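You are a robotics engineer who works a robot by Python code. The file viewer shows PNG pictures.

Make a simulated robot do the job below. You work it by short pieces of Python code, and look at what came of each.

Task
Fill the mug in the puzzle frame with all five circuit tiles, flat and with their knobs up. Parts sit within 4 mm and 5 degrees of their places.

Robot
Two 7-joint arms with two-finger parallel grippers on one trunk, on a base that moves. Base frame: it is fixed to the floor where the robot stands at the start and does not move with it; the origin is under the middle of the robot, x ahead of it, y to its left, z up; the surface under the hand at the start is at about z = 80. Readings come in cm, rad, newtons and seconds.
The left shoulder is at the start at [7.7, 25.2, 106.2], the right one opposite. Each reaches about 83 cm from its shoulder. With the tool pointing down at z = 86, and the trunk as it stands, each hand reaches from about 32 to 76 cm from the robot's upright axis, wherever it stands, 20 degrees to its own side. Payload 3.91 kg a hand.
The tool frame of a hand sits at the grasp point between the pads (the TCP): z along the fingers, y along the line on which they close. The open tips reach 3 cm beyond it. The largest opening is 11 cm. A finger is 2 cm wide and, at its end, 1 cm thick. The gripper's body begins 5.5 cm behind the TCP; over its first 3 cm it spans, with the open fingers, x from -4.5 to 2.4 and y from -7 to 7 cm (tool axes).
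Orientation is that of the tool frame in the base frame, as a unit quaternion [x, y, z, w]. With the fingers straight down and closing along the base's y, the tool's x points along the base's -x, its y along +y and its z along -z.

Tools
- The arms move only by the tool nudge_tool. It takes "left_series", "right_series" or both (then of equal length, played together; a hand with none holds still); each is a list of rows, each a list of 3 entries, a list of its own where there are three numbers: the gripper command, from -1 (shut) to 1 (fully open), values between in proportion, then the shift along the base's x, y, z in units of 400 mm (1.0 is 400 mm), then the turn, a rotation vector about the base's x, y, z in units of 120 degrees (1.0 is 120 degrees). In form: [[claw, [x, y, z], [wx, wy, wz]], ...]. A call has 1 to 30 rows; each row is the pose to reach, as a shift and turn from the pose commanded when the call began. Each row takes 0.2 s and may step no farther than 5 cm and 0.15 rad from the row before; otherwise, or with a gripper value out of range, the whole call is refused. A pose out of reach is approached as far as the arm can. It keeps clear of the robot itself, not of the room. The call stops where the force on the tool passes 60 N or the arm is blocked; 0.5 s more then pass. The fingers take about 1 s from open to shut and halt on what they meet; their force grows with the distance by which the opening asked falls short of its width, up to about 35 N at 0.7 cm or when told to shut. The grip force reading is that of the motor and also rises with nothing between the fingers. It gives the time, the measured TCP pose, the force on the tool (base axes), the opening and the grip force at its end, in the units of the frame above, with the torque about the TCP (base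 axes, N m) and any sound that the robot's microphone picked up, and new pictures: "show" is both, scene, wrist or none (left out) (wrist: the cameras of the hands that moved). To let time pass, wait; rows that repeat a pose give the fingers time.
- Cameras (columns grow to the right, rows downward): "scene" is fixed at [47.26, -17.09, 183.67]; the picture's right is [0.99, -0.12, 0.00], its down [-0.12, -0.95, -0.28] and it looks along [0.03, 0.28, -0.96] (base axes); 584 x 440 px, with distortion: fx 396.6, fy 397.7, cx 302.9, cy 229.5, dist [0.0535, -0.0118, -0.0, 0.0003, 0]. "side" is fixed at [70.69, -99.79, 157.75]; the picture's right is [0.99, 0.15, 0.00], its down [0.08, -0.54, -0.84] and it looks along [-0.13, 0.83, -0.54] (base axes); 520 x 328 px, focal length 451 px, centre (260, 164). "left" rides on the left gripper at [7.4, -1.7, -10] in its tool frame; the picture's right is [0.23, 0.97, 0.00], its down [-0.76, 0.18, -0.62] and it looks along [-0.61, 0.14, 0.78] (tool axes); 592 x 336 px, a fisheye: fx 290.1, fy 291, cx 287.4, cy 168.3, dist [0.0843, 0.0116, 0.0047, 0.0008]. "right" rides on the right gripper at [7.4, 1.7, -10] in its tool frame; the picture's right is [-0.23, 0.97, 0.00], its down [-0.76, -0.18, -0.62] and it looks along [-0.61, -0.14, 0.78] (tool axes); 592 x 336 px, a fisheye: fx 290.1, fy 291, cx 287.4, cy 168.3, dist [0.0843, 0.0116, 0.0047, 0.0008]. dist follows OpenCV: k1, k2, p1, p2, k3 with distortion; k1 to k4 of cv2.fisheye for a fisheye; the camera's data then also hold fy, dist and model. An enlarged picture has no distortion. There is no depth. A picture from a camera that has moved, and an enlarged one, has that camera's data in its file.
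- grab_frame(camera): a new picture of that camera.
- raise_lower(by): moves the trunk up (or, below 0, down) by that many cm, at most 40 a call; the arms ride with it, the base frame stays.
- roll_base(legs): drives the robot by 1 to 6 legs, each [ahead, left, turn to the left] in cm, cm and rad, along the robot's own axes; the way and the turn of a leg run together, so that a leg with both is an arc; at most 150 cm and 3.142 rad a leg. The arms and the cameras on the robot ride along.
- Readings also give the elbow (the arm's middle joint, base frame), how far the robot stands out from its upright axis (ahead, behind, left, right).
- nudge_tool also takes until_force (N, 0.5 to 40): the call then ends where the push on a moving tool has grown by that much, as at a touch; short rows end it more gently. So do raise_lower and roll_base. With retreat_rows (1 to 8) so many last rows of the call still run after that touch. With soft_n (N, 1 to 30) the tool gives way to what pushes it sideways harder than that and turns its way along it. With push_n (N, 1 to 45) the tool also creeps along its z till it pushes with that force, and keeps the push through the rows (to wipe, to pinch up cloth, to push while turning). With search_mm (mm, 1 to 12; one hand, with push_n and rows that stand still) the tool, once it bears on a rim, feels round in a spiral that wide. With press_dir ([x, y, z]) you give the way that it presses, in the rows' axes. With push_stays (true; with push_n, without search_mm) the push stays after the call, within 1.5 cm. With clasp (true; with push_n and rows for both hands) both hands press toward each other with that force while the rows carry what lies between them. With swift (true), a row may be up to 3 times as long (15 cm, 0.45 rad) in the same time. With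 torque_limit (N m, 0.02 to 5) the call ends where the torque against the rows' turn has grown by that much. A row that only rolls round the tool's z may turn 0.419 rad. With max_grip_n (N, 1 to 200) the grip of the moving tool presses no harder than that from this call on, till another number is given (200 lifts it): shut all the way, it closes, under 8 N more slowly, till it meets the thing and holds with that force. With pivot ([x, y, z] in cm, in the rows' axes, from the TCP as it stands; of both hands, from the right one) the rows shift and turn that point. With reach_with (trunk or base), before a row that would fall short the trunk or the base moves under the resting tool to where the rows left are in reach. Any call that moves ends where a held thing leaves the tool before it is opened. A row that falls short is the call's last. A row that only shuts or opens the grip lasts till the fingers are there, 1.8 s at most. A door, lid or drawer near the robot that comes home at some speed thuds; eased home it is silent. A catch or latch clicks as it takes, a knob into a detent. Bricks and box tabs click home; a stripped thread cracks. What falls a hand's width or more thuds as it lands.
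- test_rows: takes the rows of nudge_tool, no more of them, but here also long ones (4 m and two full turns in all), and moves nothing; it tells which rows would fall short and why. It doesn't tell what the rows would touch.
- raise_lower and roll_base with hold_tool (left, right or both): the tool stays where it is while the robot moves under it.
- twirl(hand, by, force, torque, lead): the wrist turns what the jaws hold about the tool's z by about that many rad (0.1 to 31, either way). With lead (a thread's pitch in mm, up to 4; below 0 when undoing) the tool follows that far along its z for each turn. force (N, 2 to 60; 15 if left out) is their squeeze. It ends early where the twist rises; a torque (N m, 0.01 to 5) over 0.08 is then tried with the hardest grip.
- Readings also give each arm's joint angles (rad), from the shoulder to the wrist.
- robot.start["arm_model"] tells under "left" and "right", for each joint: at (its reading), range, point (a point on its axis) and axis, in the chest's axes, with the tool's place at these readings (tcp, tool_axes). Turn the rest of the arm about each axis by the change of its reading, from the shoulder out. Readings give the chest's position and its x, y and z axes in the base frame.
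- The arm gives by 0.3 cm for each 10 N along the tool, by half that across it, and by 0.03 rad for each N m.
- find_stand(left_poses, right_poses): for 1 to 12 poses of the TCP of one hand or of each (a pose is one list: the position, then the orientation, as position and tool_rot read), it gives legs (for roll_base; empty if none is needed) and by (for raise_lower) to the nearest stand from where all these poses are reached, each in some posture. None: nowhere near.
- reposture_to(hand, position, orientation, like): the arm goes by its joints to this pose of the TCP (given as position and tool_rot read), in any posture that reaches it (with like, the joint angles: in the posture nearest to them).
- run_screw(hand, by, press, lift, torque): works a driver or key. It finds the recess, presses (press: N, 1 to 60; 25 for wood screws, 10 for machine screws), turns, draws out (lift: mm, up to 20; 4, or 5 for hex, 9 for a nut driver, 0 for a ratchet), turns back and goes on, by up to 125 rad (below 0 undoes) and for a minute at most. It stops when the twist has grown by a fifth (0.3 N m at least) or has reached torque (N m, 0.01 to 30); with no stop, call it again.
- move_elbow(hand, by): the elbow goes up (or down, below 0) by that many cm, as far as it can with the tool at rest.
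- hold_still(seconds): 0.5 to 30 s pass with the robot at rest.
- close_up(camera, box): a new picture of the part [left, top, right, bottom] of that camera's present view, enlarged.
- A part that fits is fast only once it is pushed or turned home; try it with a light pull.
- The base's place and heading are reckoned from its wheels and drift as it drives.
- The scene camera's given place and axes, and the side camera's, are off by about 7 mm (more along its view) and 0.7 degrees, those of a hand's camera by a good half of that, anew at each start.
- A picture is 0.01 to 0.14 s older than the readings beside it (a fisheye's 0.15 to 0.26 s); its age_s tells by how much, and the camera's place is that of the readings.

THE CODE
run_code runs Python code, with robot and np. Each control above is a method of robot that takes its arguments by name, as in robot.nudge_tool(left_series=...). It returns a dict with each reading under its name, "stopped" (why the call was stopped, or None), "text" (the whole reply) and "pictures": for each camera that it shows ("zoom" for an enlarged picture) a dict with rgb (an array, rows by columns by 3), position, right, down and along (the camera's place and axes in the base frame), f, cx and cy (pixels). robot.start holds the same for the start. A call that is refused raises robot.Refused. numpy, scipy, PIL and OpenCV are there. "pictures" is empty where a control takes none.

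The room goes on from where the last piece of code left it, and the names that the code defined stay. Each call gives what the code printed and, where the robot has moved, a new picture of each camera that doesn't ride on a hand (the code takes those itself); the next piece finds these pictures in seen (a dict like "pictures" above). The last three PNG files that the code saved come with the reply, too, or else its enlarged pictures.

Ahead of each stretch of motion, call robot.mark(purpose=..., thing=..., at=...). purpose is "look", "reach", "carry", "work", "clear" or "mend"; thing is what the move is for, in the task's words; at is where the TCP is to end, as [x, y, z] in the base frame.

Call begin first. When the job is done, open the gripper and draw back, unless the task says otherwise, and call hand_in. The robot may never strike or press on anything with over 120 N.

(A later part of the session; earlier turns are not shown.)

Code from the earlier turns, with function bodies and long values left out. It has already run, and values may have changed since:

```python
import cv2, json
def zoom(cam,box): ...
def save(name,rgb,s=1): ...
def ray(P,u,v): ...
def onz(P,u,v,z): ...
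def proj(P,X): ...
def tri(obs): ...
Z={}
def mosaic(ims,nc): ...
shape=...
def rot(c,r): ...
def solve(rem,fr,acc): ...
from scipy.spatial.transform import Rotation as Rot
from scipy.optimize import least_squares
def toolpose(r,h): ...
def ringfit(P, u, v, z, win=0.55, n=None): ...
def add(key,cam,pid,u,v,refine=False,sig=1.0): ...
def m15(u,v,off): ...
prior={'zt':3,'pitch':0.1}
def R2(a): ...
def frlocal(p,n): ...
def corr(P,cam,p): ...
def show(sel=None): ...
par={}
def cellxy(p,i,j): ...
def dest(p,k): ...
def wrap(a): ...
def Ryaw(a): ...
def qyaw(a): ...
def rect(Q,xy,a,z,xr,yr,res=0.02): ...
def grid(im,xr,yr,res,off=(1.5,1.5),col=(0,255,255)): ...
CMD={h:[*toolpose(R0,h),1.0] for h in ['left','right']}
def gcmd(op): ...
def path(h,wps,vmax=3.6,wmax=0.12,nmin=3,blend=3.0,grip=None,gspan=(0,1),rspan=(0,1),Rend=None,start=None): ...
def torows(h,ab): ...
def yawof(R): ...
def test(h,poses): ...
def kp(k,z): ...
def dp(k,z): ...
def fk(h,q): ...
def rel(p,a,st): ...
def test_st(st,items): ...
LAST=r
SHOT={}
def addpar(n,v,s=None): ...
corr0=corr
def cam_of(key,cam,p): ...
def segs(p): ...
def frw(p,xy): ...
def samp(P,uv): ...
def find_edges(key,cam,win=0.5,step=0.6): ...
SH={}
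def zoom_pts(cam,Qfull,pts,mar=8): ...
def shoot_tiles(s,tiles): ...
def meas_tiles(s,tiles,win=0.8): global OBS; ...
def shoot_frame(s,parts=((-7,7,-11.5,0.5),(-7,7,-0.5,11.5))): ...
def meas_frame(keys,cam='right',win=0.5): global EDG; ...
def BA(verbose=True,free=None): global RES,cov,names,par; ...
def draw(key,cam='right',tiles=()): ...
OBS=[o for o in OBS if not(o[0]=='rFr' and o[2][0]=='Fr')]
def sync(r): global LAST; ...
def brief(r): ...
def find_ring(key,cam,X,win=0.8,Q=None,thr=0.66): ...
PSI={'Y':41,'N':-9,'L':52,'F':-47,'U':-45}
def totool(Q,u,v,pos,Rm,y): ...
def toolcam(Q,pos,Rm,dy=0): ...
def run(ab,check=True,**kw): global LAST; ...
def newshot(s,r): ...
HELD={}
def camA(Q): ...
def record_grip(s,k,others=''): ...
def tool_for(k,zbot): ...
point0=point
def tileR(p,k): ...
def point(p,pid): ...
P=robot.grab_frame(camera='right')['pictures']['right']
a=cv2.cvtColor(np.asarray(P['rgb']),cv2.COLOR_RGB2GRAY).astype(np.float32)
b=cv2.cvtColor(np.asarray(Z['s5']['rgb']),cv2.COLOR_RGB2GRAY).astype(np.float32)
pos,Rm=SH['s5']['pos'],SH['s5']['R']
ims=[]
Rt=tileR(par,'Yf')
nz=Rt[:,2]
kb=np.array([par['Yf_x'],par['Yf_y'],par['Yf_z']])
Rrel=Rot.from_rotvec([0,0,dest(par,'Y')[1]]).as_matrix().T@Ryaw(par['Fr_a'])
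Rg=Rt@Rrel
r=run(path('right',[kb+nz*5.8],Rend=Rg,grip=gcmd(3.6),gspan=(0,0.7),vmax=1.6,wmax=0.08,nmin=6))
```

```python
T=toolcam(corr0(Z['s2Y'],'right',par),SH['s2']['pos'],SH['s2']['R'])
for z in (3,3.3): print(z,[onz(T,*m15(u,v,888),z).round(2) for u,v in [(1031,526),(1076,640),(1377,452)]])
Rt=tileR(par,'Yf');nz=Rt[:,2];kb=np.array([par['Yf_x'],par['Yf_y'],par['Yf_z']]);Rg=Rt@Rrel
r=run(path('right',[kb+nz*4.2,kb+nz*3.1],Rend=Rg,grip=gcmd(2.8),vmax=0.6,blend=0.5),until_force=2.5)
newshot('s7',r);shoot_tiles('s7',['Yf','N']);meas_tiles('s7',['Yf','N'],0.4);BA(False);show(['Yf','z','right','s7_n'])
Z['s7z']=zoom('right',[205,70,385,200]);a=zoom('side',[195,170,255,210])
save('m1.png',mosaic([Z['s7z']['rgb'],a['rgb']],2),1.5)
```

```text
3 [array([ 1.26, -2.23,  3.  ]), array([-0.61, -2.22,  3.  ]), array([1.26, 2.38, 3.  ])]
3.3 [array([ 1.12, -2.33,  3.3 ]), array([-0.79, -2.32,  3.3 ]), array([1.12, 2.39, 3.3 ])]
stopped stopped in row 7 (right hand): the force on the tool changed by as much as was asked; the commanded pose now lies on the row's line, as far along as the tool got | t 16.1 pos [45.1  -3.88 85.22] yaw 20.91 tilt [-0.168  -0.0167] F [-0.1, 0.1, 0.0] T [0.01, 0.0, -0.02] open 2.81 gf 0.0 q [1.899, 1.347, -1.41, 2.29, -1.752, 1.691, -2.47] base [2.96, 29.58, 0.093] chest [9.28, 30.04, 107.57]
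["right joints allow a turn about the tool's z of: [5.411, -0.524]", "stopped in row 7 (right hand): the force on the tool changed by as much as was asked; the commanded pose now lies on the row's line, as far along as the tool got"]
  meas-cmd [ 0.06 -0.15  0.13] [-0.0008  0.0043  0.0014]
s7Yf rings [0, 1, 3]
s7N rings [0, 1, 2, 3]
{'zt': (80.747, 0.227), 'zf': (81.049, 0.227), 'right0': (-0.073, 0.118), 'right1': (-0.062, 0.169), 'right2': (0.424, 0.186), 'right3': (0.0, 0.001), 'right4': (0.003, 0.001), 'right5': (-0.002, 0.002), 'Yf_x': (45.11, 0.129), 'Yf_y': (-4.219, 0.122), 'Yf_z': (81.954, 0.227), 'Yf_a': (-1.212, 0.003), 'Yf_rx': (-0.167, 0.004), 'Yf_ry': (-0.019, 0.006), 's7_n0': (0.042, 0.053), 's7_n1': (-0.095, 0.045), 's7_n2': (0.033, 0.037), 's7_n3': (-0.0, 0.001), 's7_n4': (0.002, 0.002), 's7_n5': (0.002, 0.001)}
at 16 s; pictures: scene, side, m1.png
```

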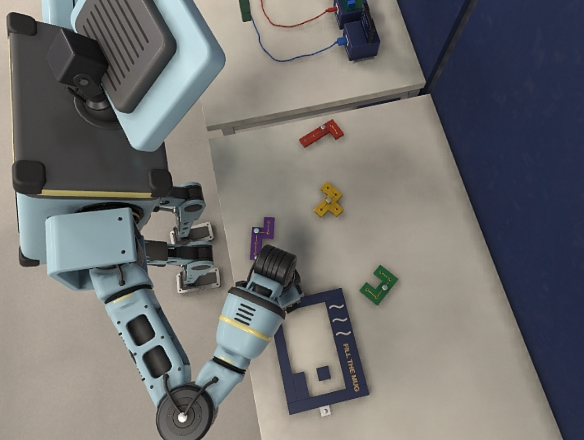

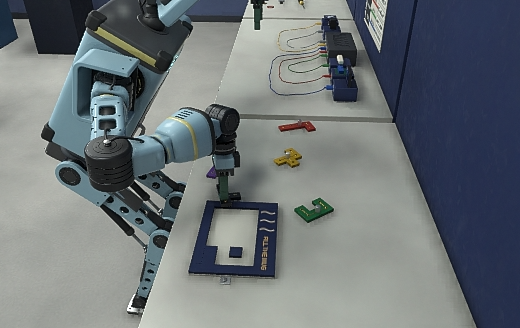

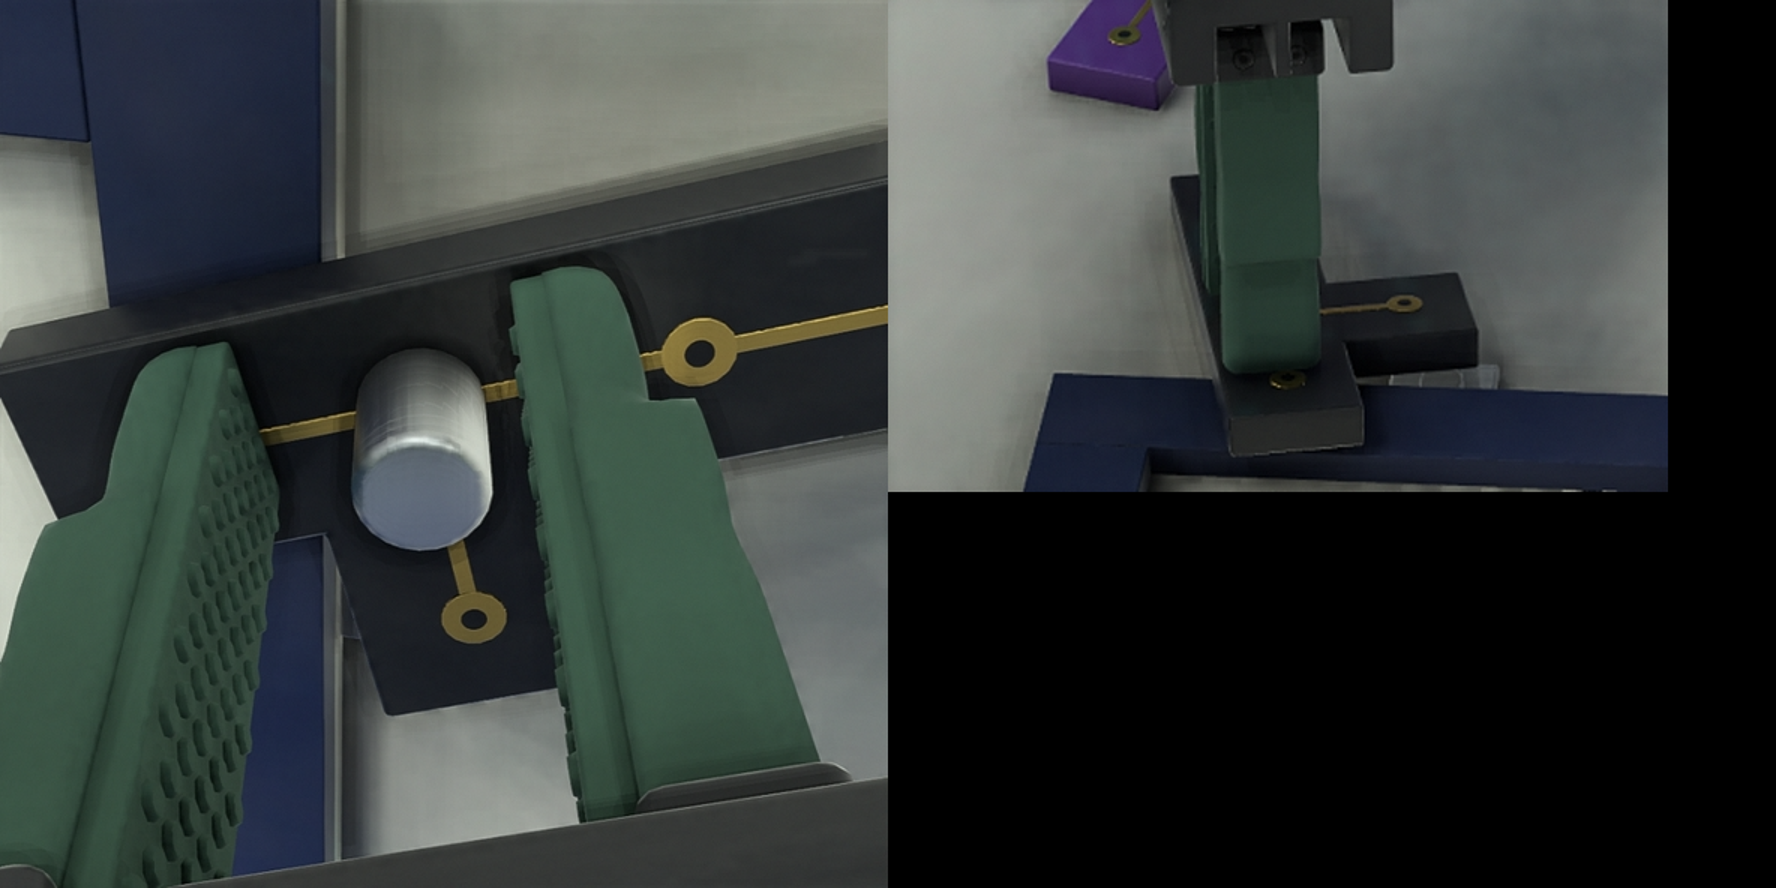

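```python
def tile_in_tool(s,kk):
    # by the camera alone: tile pose in the tool frame
    pos,Rm=SH[s]['pos'],SH[s]['R'];Q=cam_of(s,'right',par);Q0=corr0(Z[s],'right',par)
    M=Rm.T@camA(Q0)@camA(Q).T
    X=np.array([par[kk+'_x'],par[kk+'_y'],par.get(kk+'_z',par['zt'])])
    return M@(X-Q['position'])+Rm.T@(Q0['position']-pos),M@tileR(par,kk)
t,Rr=tile_in_tool('s7','Yf');print(t.round(2),Rr.round(3),tile_in_tool('s4','Yg')[0].round(2))
p0,Rc,_=CMD['right'];tgt=p0+Rc@np.array([t[0]*0.7,(t[1]-0.03)*0.8,-0.05])
r=run([(gcmd(2.4),tgt,Rc),(-1,tgt,Rc)],max_grip_n=15)
def ringdirs(key,k,guess):
    out={}
    for n,d in guess.items():
        P=Z[key]; out[n]=d
    return out
newshot('s8',r);Z['s8z']=zoom('right',[205,70,425,200])
robot.mark(purpose='carry',thing='black circuit tile',at=[45.8,-18.3,84.7])
save('m1.png',Z['s8z']['rgb'],1.5)
```

```text
[-0.04  0.32  3.29] [[ 0.006 -1.     0.004]
 [-1.    -0.006  0.001]
 [-0.001 -0.004 -1.   ]] [-0.13 -0.2   4.  ]
stopped None | t 17.3 pos [44.91 -3.51 85.24] yaw 20.91 tilt [-0.168  -0.0167] F [-0.8, -0.4, -0.2] T [0.01, -0.01, 0.01] open 1.27 gf 13.1 q [1.899, 1.342, -1.408, 2.295, -1.751, 1.695, -2.461] base [2.96, 29.58, 0.093] chest [9.28, 30.04, 107.57]
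["right joints allow a turn about the tool's z of: [5.411, -0.524]"]
  meas-cmd [-0.13  0.14  0.01] [0. 0. 0.]
at 17 s; pictures: scene, side, m1.png
```

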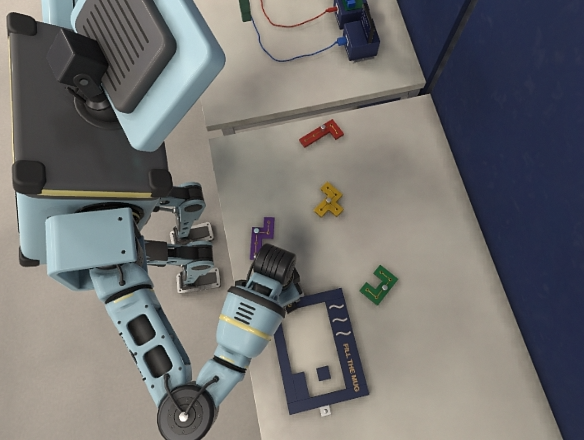

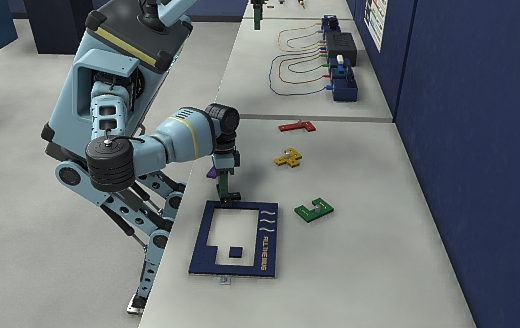

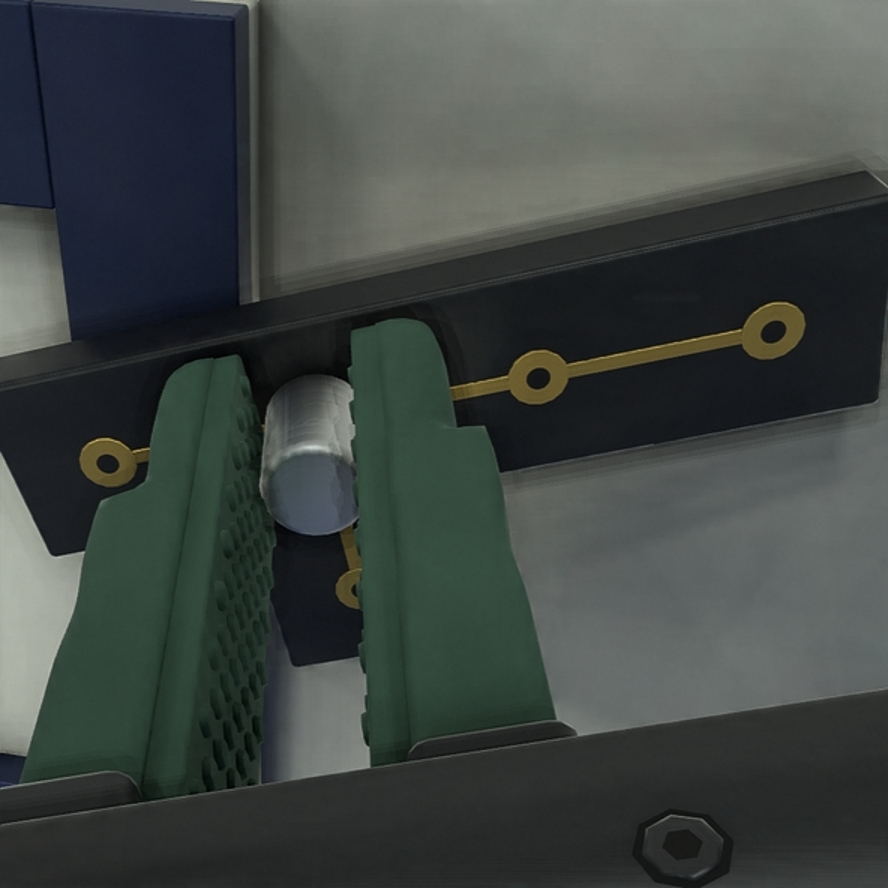

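```python
def cam_tool(key,s): return toolcam(corr0(Z[key],'right',par),SH[s]['pos'],SH[s]['R'])
# fixed mount of the camera in the tool frame (mean over shots, to remove rounding)
def mount():
    ps=[];As=[]
    for s in SH:
        T=cam_tool(s,s);ps.append(T['position']);As.append(camA(T))
    U_,_,V_=np.linalg.svd(np.mean(As,0));return np.mean(ps,0),U_@V_
def cam_mount(key):
    p,A=mount();Q=dict(Z[key]);Q['position']=p;Q['right'],Q['down'],Q['along']=A.T;return Q
def cam_tile(key,t,Rr):
    Q=cam_mount(key);Q['position']=Rr.T@(Q['position']-t)
    for a in ['right','down','along']: Q[a]=Rr.T@Q[a]
    return Q
def outline(k,ins=0.075):
    cells=set(shape[k]);E=[]
    for (i,j) in cells:
        for d in [(1,0),(-1,0),(0,1),(0,-1)]:
            if (i+d[0],j+d[1]) not in cells:
                c=np.array([i,j])*3.+np.array(d)*(1.5-ins);tt=np.array([-d[1],d[0]]);E.append((c-tt*1.4,c+tt*1.4,np.array(d,float)))
    return E
def held_fit(s,k,t,Rr,win=0.5,tiltsig=0.02,skip=()):
    key=s+'H';Qf=cam_tile(s,t,Rr)
    Z[key]=zoom_pts('right',Qf,[[c[0]*3+a,c[1]*3+b,0] for c in shape[k] for a in(-1.5,1.5) for b in(-1.5,1.5)],4);SHOT[key]=s
    t0,R00=t,Rr
    for it in range(2):
        Q=cam_tile(key,t,Rr);obs={}
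        for n in range(4):
            if n in skip: continue
            X=np.array([*shape[k][n],0])*3.;uv=find_ring(key,'right',X,win if it==0 else 0.2,Q=Q,thr=0.74)
            if uv is not None: obs[n]=uv
        Qm=cam_mount(key)
        def res(x):
            Rn=R00@Rot.from_rotvec(x[3:]).as_matrix()
            return np.r_[np.concatenate([(proj(Qm,t0+x[:3]+Rn@(np.array([*shape[k][n],0])*3.))[0]-uv)/0.3 for n,uv in obs.items()]),x[:3]/0.3,x[3:5]/tiltsig,x[5]/0.1]
        o=least_squares(res,np.zeros(6));t=t0+o.x[:3];Rr=R00@Rot.from_rotvec(o.x[3:]).as_matrix()
    sd=np.sqrt(np.diag(np.linalg.inv(o.jac.T@o.jac)))
    print('held',k,'rings',list(obs),'t',t.round(3),'change',o.x.round(3),'sd',sd.round(3),'res',(o.fun[:2*len(obs)]*0.3).round(1))
    HELD.update(k=k,tt=t,Rt=Rr,obs=obs,key=key);return t,Rr
def draw_held(sc=1.5):
    key=HELD['key'];Q=cam_tile(key,HELD['tt'],HELD['Rt']);im=cv2.resize(np.asarray(Z[key]['rgb']),None,fx=sc,fy=sc,interpolation=cv2.INTER_CUBIC)
    for a,b,d in outline(HELD['k']):
        for w in np.linspace(0,1,8):
            u,v=(proj(Q,[*(a+(b-a)*w),0])[0]+0.5)*sc-0.5;cv2.circle(im,(int(round(u)),int(round(v))),1,(0,255,255),-1)
    for u,v in HELD['obs'].values(): cv2.drawMarker(im,(int(round((u+.5)*sc-.5)),int(round((v+.5)*sc-.5))),(255,255,255),cv2.MARKER_CROSS,7,1)
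    return im
t,Rr=held_fit('s8','Y',t*[1,0,1],Rr,tiltsig=0.01,skip=(3,))
im8=draw_held()
pT,RT=tool_for('Y',par['zf']+0.45);print(pT,np.degrees(yawof(RT)))
p0=CMD['right'][0]
r=run(path('right',[p0+[0,0,1.5],[pT[0],pT[1],p0[2]+1.5],pT],Rend=RT,rspan=(0.05,0.8),blend=1.2,vmax=2.2))
newshot('s9',r);held_fit('s9','Y',t,Rr,skip=(3,));shoot_frame('s9');meas_frame(['s9Fr0','s9Fr1'],win=0.5);BA(False);show(['Fr','z','s9_n'])
save('m1.png',mosaic([im8,draw_held()],2));save('m2.png',mosaic([draw('s9Fr0'),draw('s9Fr1')],2),1.5)
```

```text
held Y rings [0, 1, 2] t [-0.11  -0.094  3.32 ] change [-0.074 -0.094  0.028 -0.     0.003  0.004] sd [0.009 0.007 0.015 0.01  0.005 0.003] res [-0.  -0.1  0.1  0.1 -0.  -0. ]
[ 45.70455809 -18.29047297  85.8194404 ] 5.885764435260552
stopped None | t 19.8 pos [ 45.7  -18.29  85.85] yaw 5.62 tilt [-0.004  -0.0002] F [1.2, 0.5, -0.7] T [0.0, 0.01, 0.01] open 1.27 gf 13.1 q [1.834, 1.667, -1.351, 1.993, -1.58, 1.492, -2.813] base [2.96, 29.58, 0.093] chest [9.29, 30.04, 107.57]
["right joints allow a turn about the tool's z of: [5.76, -0.175]"]
  meas-cmd [-0.    0.    0.03] [-0.0017 -0.0044 -0.0047]
held Y rings [0, 1, 2] t [-0.091 -0.095  3.307] change [ 0.019 -0.001 -0.013 -0.     0.002  0.001] sd [0.009 0.007 0.015 0.02  0.006 0.003] res [-0. -0.  0.  0. -0. -0.]
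s9Fr0 {'o00o10': 16, 'i10b0': 12, 'b0b1': 8, 'h00h10': 3, 'h01h00': 2}
s9Fr1 {'o11o01': 7, 'i01i11': 18, 'b2i01': 4}
{'zt': (80.759, 0.221), 'zf': (81.066, 0.221), 'Fr_x': (50.206, 0.122), 'Fr_y': (-17.905, 0.123), 'Fr_a': (0.1, 0.002), 's9_n0': (0.075, 0.056), 's9_n1': (0.013, 0.053), 's9_n2': (-0.165, 0.028), 's9_n3': (0.002, 0.002), 's9_n4': (-0.001, 0.002), 's9_n5': (-0.002, 0.002)}
at 20 s; pictures: scene, side, m1.png, m2.png
```

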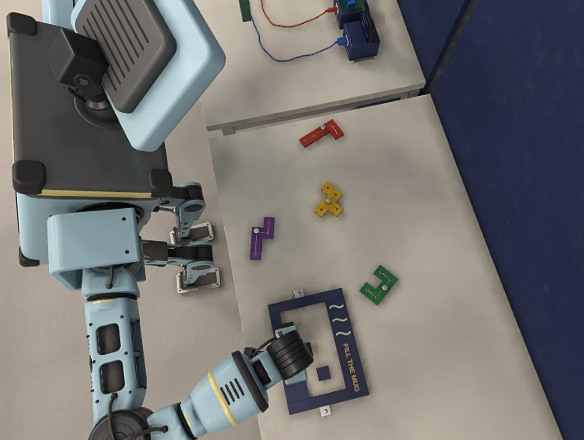

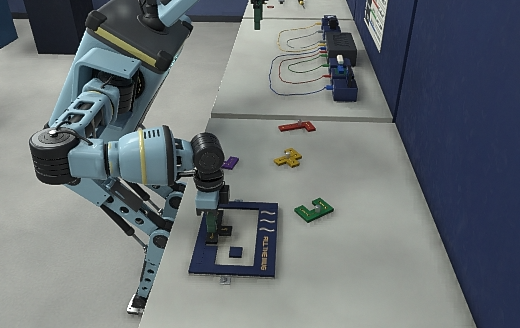

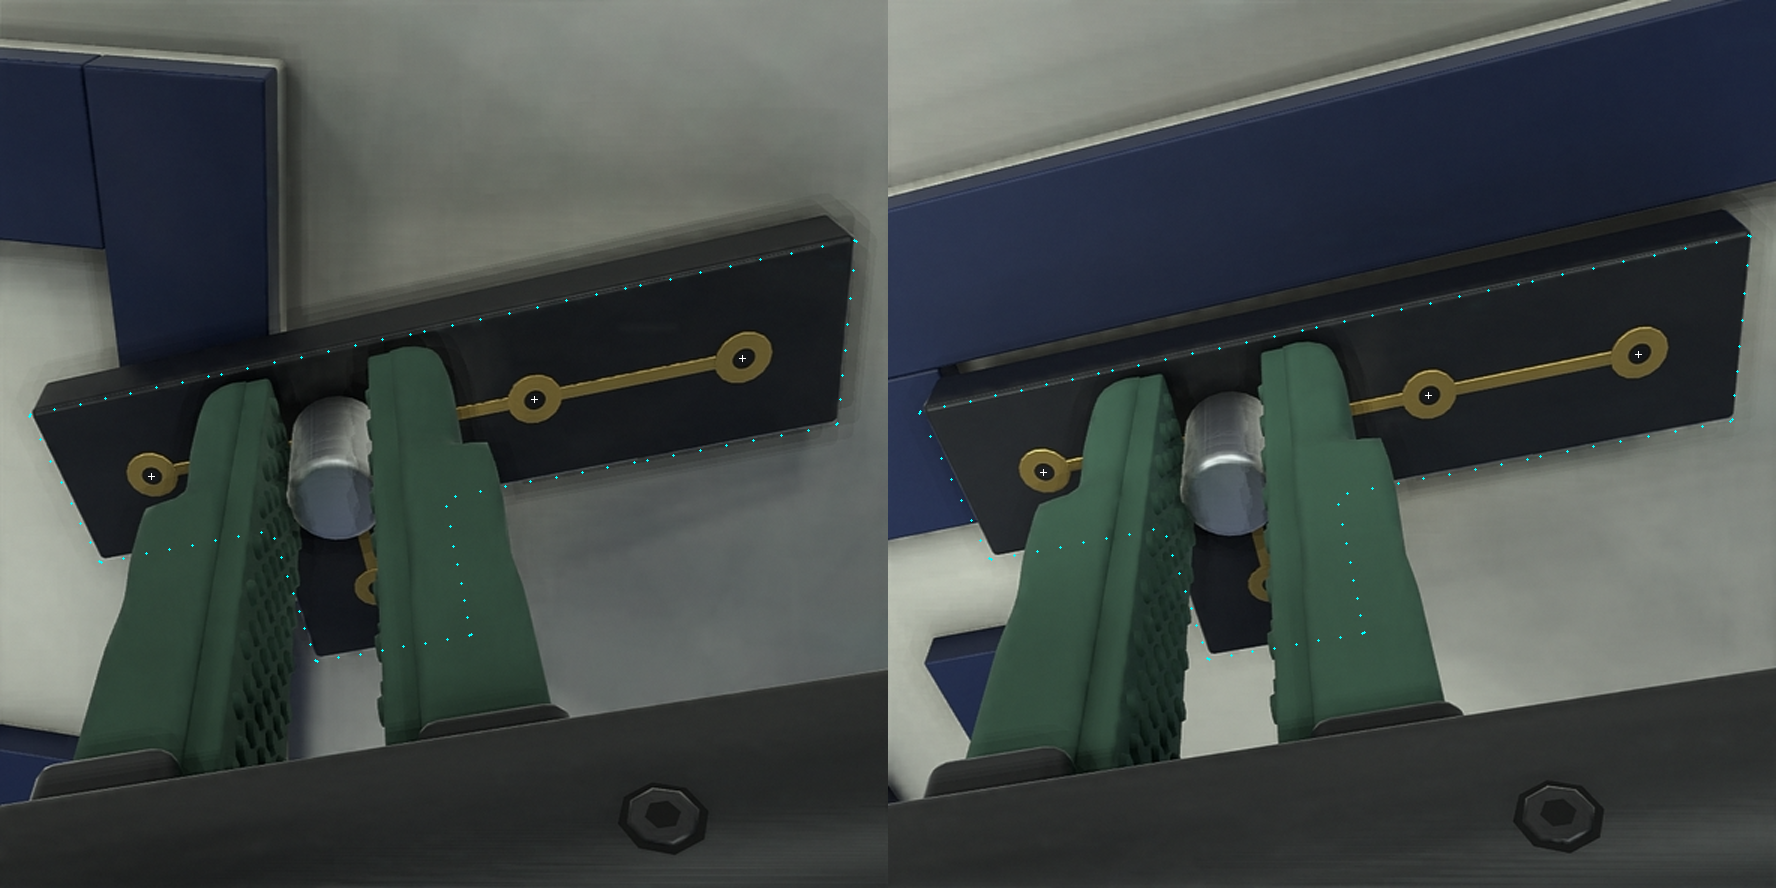

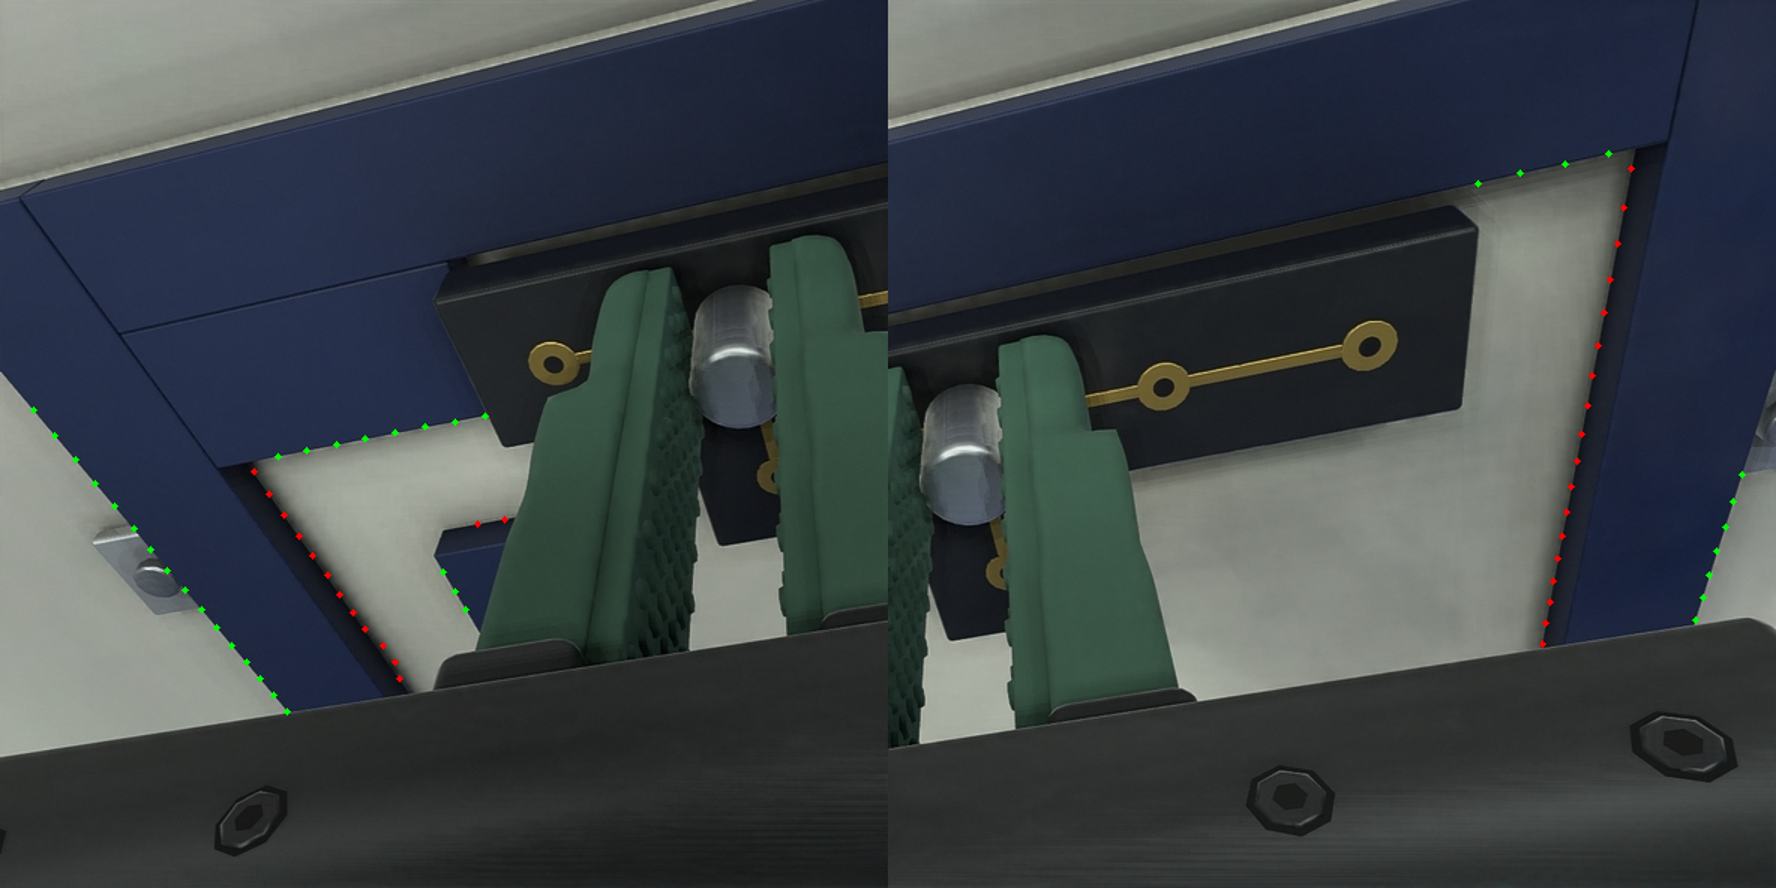

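```python
def held_world(s):
    Q=cam_of(s,'right',par);pm,Am=mount();M=camA(Q)@Am.T
    return Q['position']+M@(HELD['tt']-pm),M@HELD['Rt']
def err(s,off=(0,0)):
    k=HELD['k'];X,Rw=held_world(s);d,a=dest(par,k);d=d+R2(par['Fr_a'])@np.array(off)
    rv=Rot.from_matrix(Rot.from_rotvec([0,0,a]).as_matrix()@Rw.T).as_rotvec()
    e=d-X[:2];h=X[2]-1.0-par['zf']
    print('needed shift (frame axes)',(R2(-par['Fr_a'])@e).round(3),'turn',rv.round(4),'bottom over rim',round(h,3))
    return e,rv,h,X
e,rv,h,X=err('s9')
# play of the tile: outline against rings, seen from the hover picture before the first grasp
Q=cam_of('s2Y','right',par)
for dz in (0,0.04):
    print([(R2(-par['Y_a'])@(onz(Q,*m15(u,v,888),par['zt']-dz)[:2]-kp('Y',0)[:2])).round(2).tolist() for u,v in [(1692,254),(951,424),(1686,429),(1213,671),(1355,643)]])
```

```text
needed shift (frame axes) [0.036 0.041] turn [-0.0015  0.0049  0.0027] bottom over rim 0.428
[[-7.4, -1.44], [4.33, -1.45], [-7.4, 1.36], [1.32, 4.35], [-1.45, 4.33]]
[[-7.41, -1.42], [4.35, -1.44], [-7.42, 1.38], [1.33, 4.38], [-1.45, 4.35]]
at 20 s; pictures: none, as the robot has not moved
```

```python
def lower(e,rv,h,extra=0.2,force=4):
    p0,Rc,g=CMD['right'];Rn=Rot.from_rotvec(rv).as_matrix()@Rc
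    b=p0+Rc@HELD['tt']+[e[0],e[1],0]-Rn@HELD['tt'];D=h+par['wh']+extra
    first=max(min(h-0.25,0.3),0.0);n=int(np.ceil((D-first)/0.25))
    ab=[(g,b-[0,0,first],Rn)]+[(g,b-[0,0,first+(D-first)*i/n],Rn) for i in range(1,n+1)]
    return run(ab,until_force=force)
def look(s,k,skip=(),parts=((-7,7,-11.5,0.5),(-7,7,-0.5,11.5)),placed=()):
    newshot(s,LAST);held_fit(s,k,HELD['tt'],HELD['Rt'],skip=skip,win=0.35);shoot_frame(s,parts);meas_frame([s+'Fr0',s+'Fr1'],win=0.5)
    if placed: shoot_tiles(s,placed);meas_tiles(s,placed,0.35)
    BA(False);print({k[0]:float(np.abs(v).max().round(1)) for k,v in RES.items() if SHOT.get(k[0])==s});show([s+'_n'])
    return err(s)
r=lower(e,rv,h)
e,rv,h,X=look('s10','Y',skip=(3,))
save('m1.png',mosaic([draw('s10Fr0'),draw('s10Fr1')],2),1.5)
```

```text
stopped stopped in row 6 (right hand): the force on the tool changed by as much as was asked; the commanded pose now lies on the row's line, as far along as the tool got | t 21.7 pos [ 45.61 -18.15  84.66] yaw 5.62 tilt [-0.0023  0.0059] F [0.9, -0.2, 1.1] T [-0.02, -0.1, 0.01] open 1.27 gf 12.7 q [1.812, 1.658, -1.363, 1.986, -1.588, 1.468, -2.81] base [2.96, 29.58, 0.093] chest [9.28, 30.04, 107.57]
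["right joints allow a turn about the tool's z of: [5.76, -0.175]", "stopped in row 6 (right hand): the force on the tool changed by as much as was asked; the commanded pose now lies on the row's line, as far along as the tool got"]
  meas-cmd [-0.14  0.09  0.22] [ 0.0015 -0.0032 -0.0074]
held Y rings [0, 1, 2] t [-0.092 -0.078  3.307] change [-0.001  0.018 -0.    -0.    -0.002 -0.   ] sd [0.009 0.007 0.015 0.02  0.006 0.003] res [-0.  -0.1  0.   0.1 -0.  -0. ]
s10Fr0 {'o00o10': 13, 'i10b0': 10, 'b0b1': 8, 'h00h10': 3, 'h01h00': 2}
s10Fr1 {'o11o01': 5, 'i01i11': 16, 'b2i01': 3}
{'s10Fr0': 0.4, 's10Fr1': 0.1}
{'s10_n0': (-0.004, 0.046), 's10_n1': (0.031, 0.047), 's10_n2': (-0.052, 0.026), 's10_n3': (0.001, 0.002), 's10_n4': (0.0, 0.002), 's10_n5': (0.001, 0.002)}
needed shift (frame axes) [-0.029 -0.068] turn [ 0.0001 -0.0016  0.0028] bottom over rim -0.712
at 22 s; pictures: scene, side, m1.png
```

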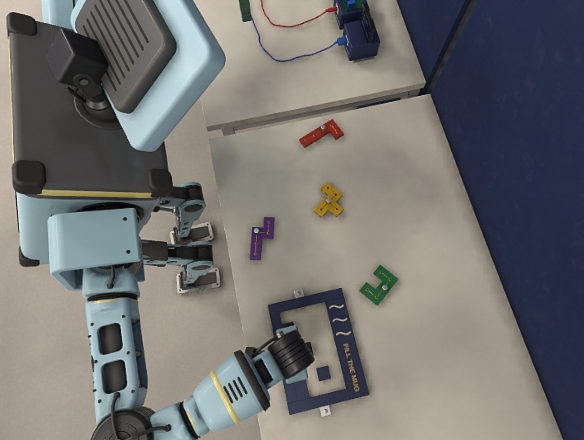

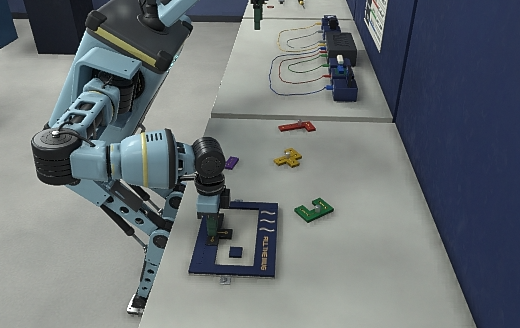

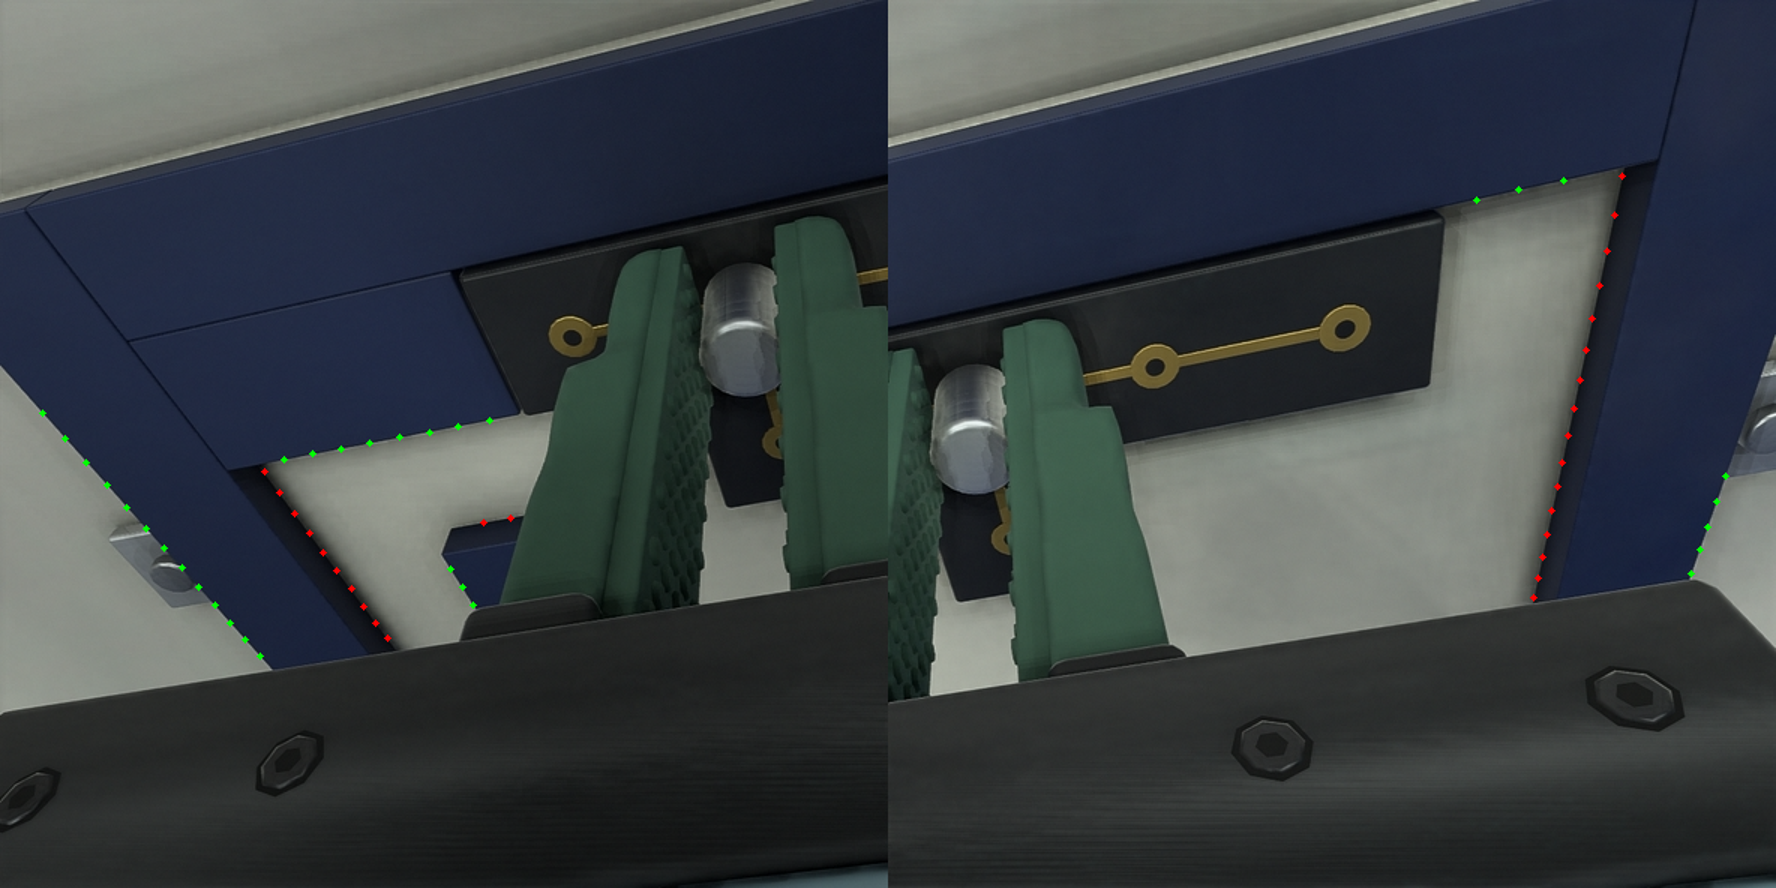

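```python
PLACED=[]
def release(name,up=2.6):
    p0,Rc,g=CMD['right'];k=HELD['k'];X,Rw=held_world(list(SH)[-1])
    for a,v in dict(x=X[0],y=X[1],a=np.arctan2(Rw[1,0],Rw[0,0])).items(): addpar(f'{k}p_{a}',v,0.3 if a!='a' else 0.05)
    addpar(k+'p_z',X[2],0.3);PLACED.append(k+'p')
    robot.mark(purpose='clear',thing=name,at=(p0+[0,0,up]).round(2).tolist())
    g1=gcmd(2.9)
    return run([(g1,p0,Rc),(g1,p0+[0,0,0.2*up],Rc),(g1,p0+[0,0,0.65*up],Rc),(g1,p0+[0,0,up],Rc)])
def hover_pose(k,h):
    Rg=Ryaw(np.radians(PSI[k]));return np.array(kp(k,par['zt']+h))-Rg@np.array([-0.05,-0.09,0]),Rg
def reach(k,name,s,others=()):
    pg,Rg=hover_pose(k,5.8);p0=CMD['right'][0];zc=89.0
    robot.mark(purpose='reach',thing=name,at=(pg-[0,0,2.45]).round(2).tolist())
    u=(pg-p0)*[1,1,0];u/=np.linalg.norm(u)
    r=run(path('right',[[p0[0]+u[0],p0[1]+u[1],zc],[pg[0]-u[0],pg[1]-u[1],zc],pg],Rend=Rg,rspan=(0.05,0.9),grip=gcmd(3.4),blend=2.0))
    if r is None: return
    newshot(s,r);shoot_tiles(s,[k]+list(others));meas_tiles(s,[k]+list(others),0.6);BA(False);show([k+'_','z',s+'_n'])
    print({kk[0]:float(np.abs(v).max().round(1)) for kk,v in RES.items() if SHOT.get(kk[0])==s})
    t,Rr=tile_in_tool(s,k);print('tile in tool',t.round(2))
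    save('m1.png',mosaic([Z[s]['rgb'],draw(s+k)],2),1.3);return t,Rr
PSI['N']=-17
release('black circuit tile')
t,Rr=reach('N','purple circuit tile','s11',['F'])
```

```text
stopped None | t 23.1 pos [ 45.54 -18.18  87.4 ] yaw 5.62 tilt [-0.0023  0.0059] F [0.1, 0.3, 0.8] T [0.0, 0.01, 0.0] open 2.88 gf 0.0 q [1.838, 1.669, -1.307, 1.993, -1.557, 1.541, -2.813] base [2.96, 29.58, 0.093] chest [9.28, 30.04, 107.57]
["right joints allow a turn about the tool's z of: [5.76, -0.175]"]
  meas-cmd [-0.07 -0.03  0.14] [0. 0. 0.]
stopped None | t 26.2 pos [39.53 13.82 86.67] yaw -16.68 tilt [-0.0056  0.0029] F [0.6, -0.3, -0.3] T [0.0, -0.01, 0.0] open 3.38 gf 0.1 q [1.887, 0.894, -1.347, 2.447, -1.642, 1.712, -1.222] base [2.96, 29.58, 0.093] chest [9.28, 30.04, 107.55]
["right joints allow a turn about the tool's z of: [4.189, -1.745]"]
  meas-cmd [-0.    0.01  0.12] [-0.0056  0.0029  0.0056]
s11N rings [0, 2]
s11F rings []
{'zt': (80.766, 0.218), 'zf': (81.071, 0.218), 'N_x': (39.578, 0.084), 'N_y': (13.73, 0.086), 'N_a': (1.405, 0.002), 's11_n0': (0.008, 0.06), 's11_n1': (-0.031, 0.058), 's11_n2': (-0.109, 0.047), 's11_n3': (0.0, 0.003), 's11_n4': (0.0, 0.003), 's11_n5': (0.001, 0.002)}
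{'s11N': 0.8}
tile in tool [-0.06 -0.01  5.79]
at 26 s; pictures: scene, side, m1.png
```

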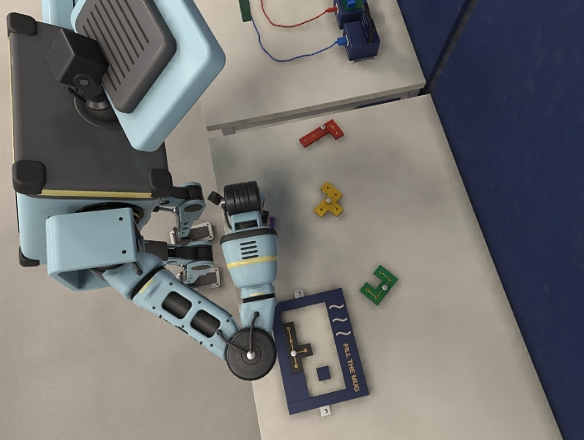

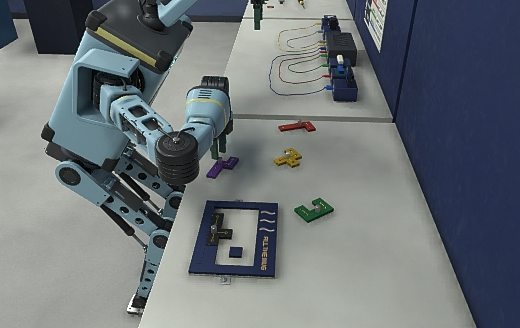

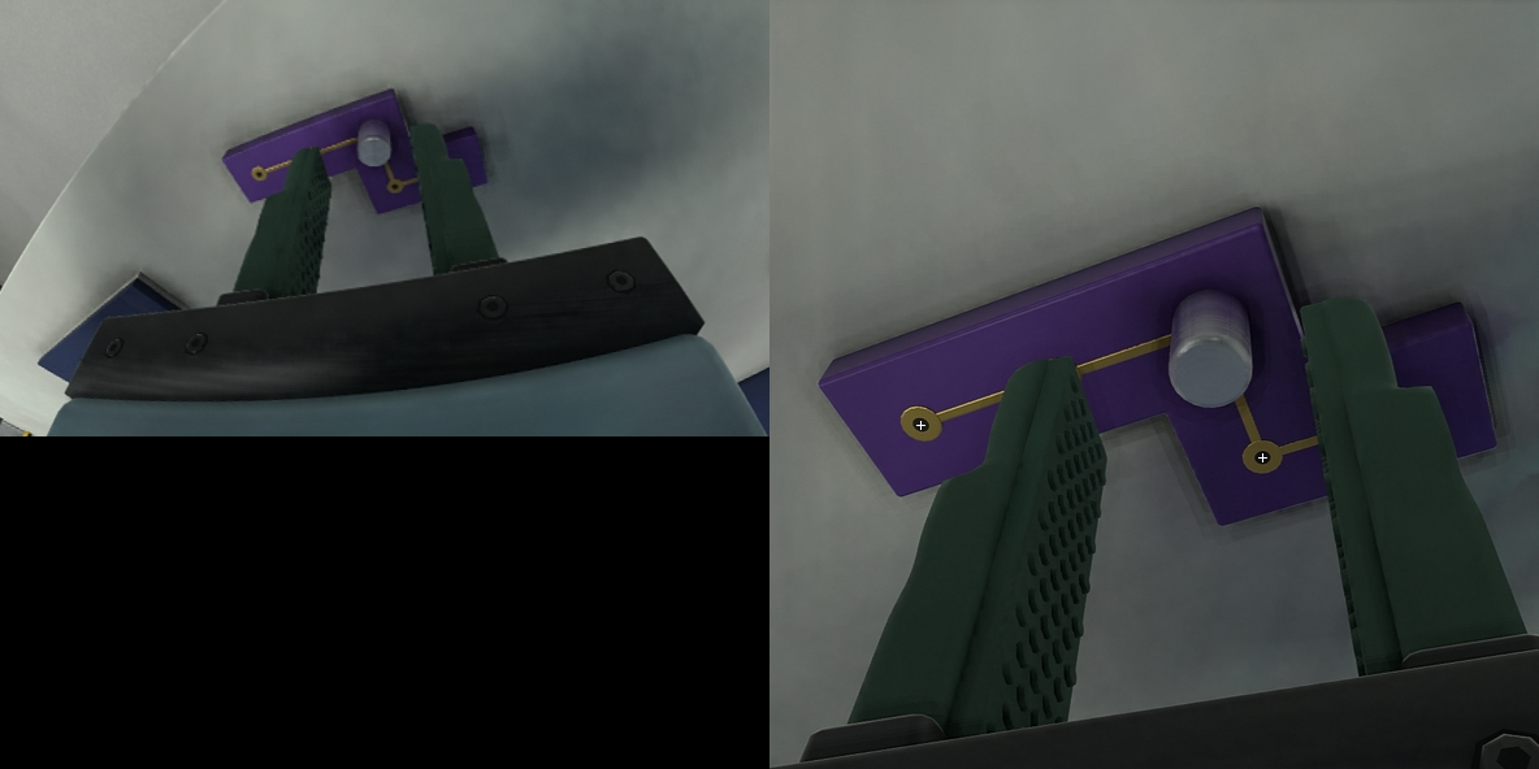

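```python
def grasp(k,t,Rr,s,skip=()):
    p0,Rc,g=CMD['right'];Rg=Ryaw(np.radians(PSI[k]))
    d=Rc@(t-np.array([-0.05,-0.09,3.33]));tgt=p0+d
    ab=path('right',[p0+d*[1,1,0.45],tgt],grip=gcmd(2.6),vmax=0.8,blend=0.5,nmin=4)+[(-1,tgt,Rc)]
    r=run(ab,max_grip_n=15)
    newshot(s,r);t2,R2_=held_fit(s,k,np.array([-0.05,-0.09,3.33]),Rr,tiltsig=0.005,skip=skip)
    save('m1.png',draw_held())
grasp('N',t,Rr,'s12')
```

```text
stopped None | t 28.6 pos [39.53 13.78 84.09] yaw -16.55 tilt [-0.0059  0.0009] F [-0.2, -0.7, -0.1] T [-0.02, 0.0, -0.04] open 1.3 gf 13.8 q [1.831, 0.897, -1.388, 2.438, -1.731, 1.682, -1.241] base [2.96, 29.58, 0.093] chest [9.29, 30.04, 107.55]
["right joints allow a turn about the tool's z of: [4.189, -1.745]"]
  meas-cmd [-0.04 -0.1   0.  ] [-0.0059  0.0009  0.0078]
held N rings [0, 3] t [ 0.007 -0.057  3.291] change [ 0.057  0.033 -0.039 -0.     0.     0.008] sd [0.015 0.015 0.021 0.005 0.005 0.004] res [ 0. -0. -0.  0.]
at 29 s; pictures: scene, side, m1.png
```

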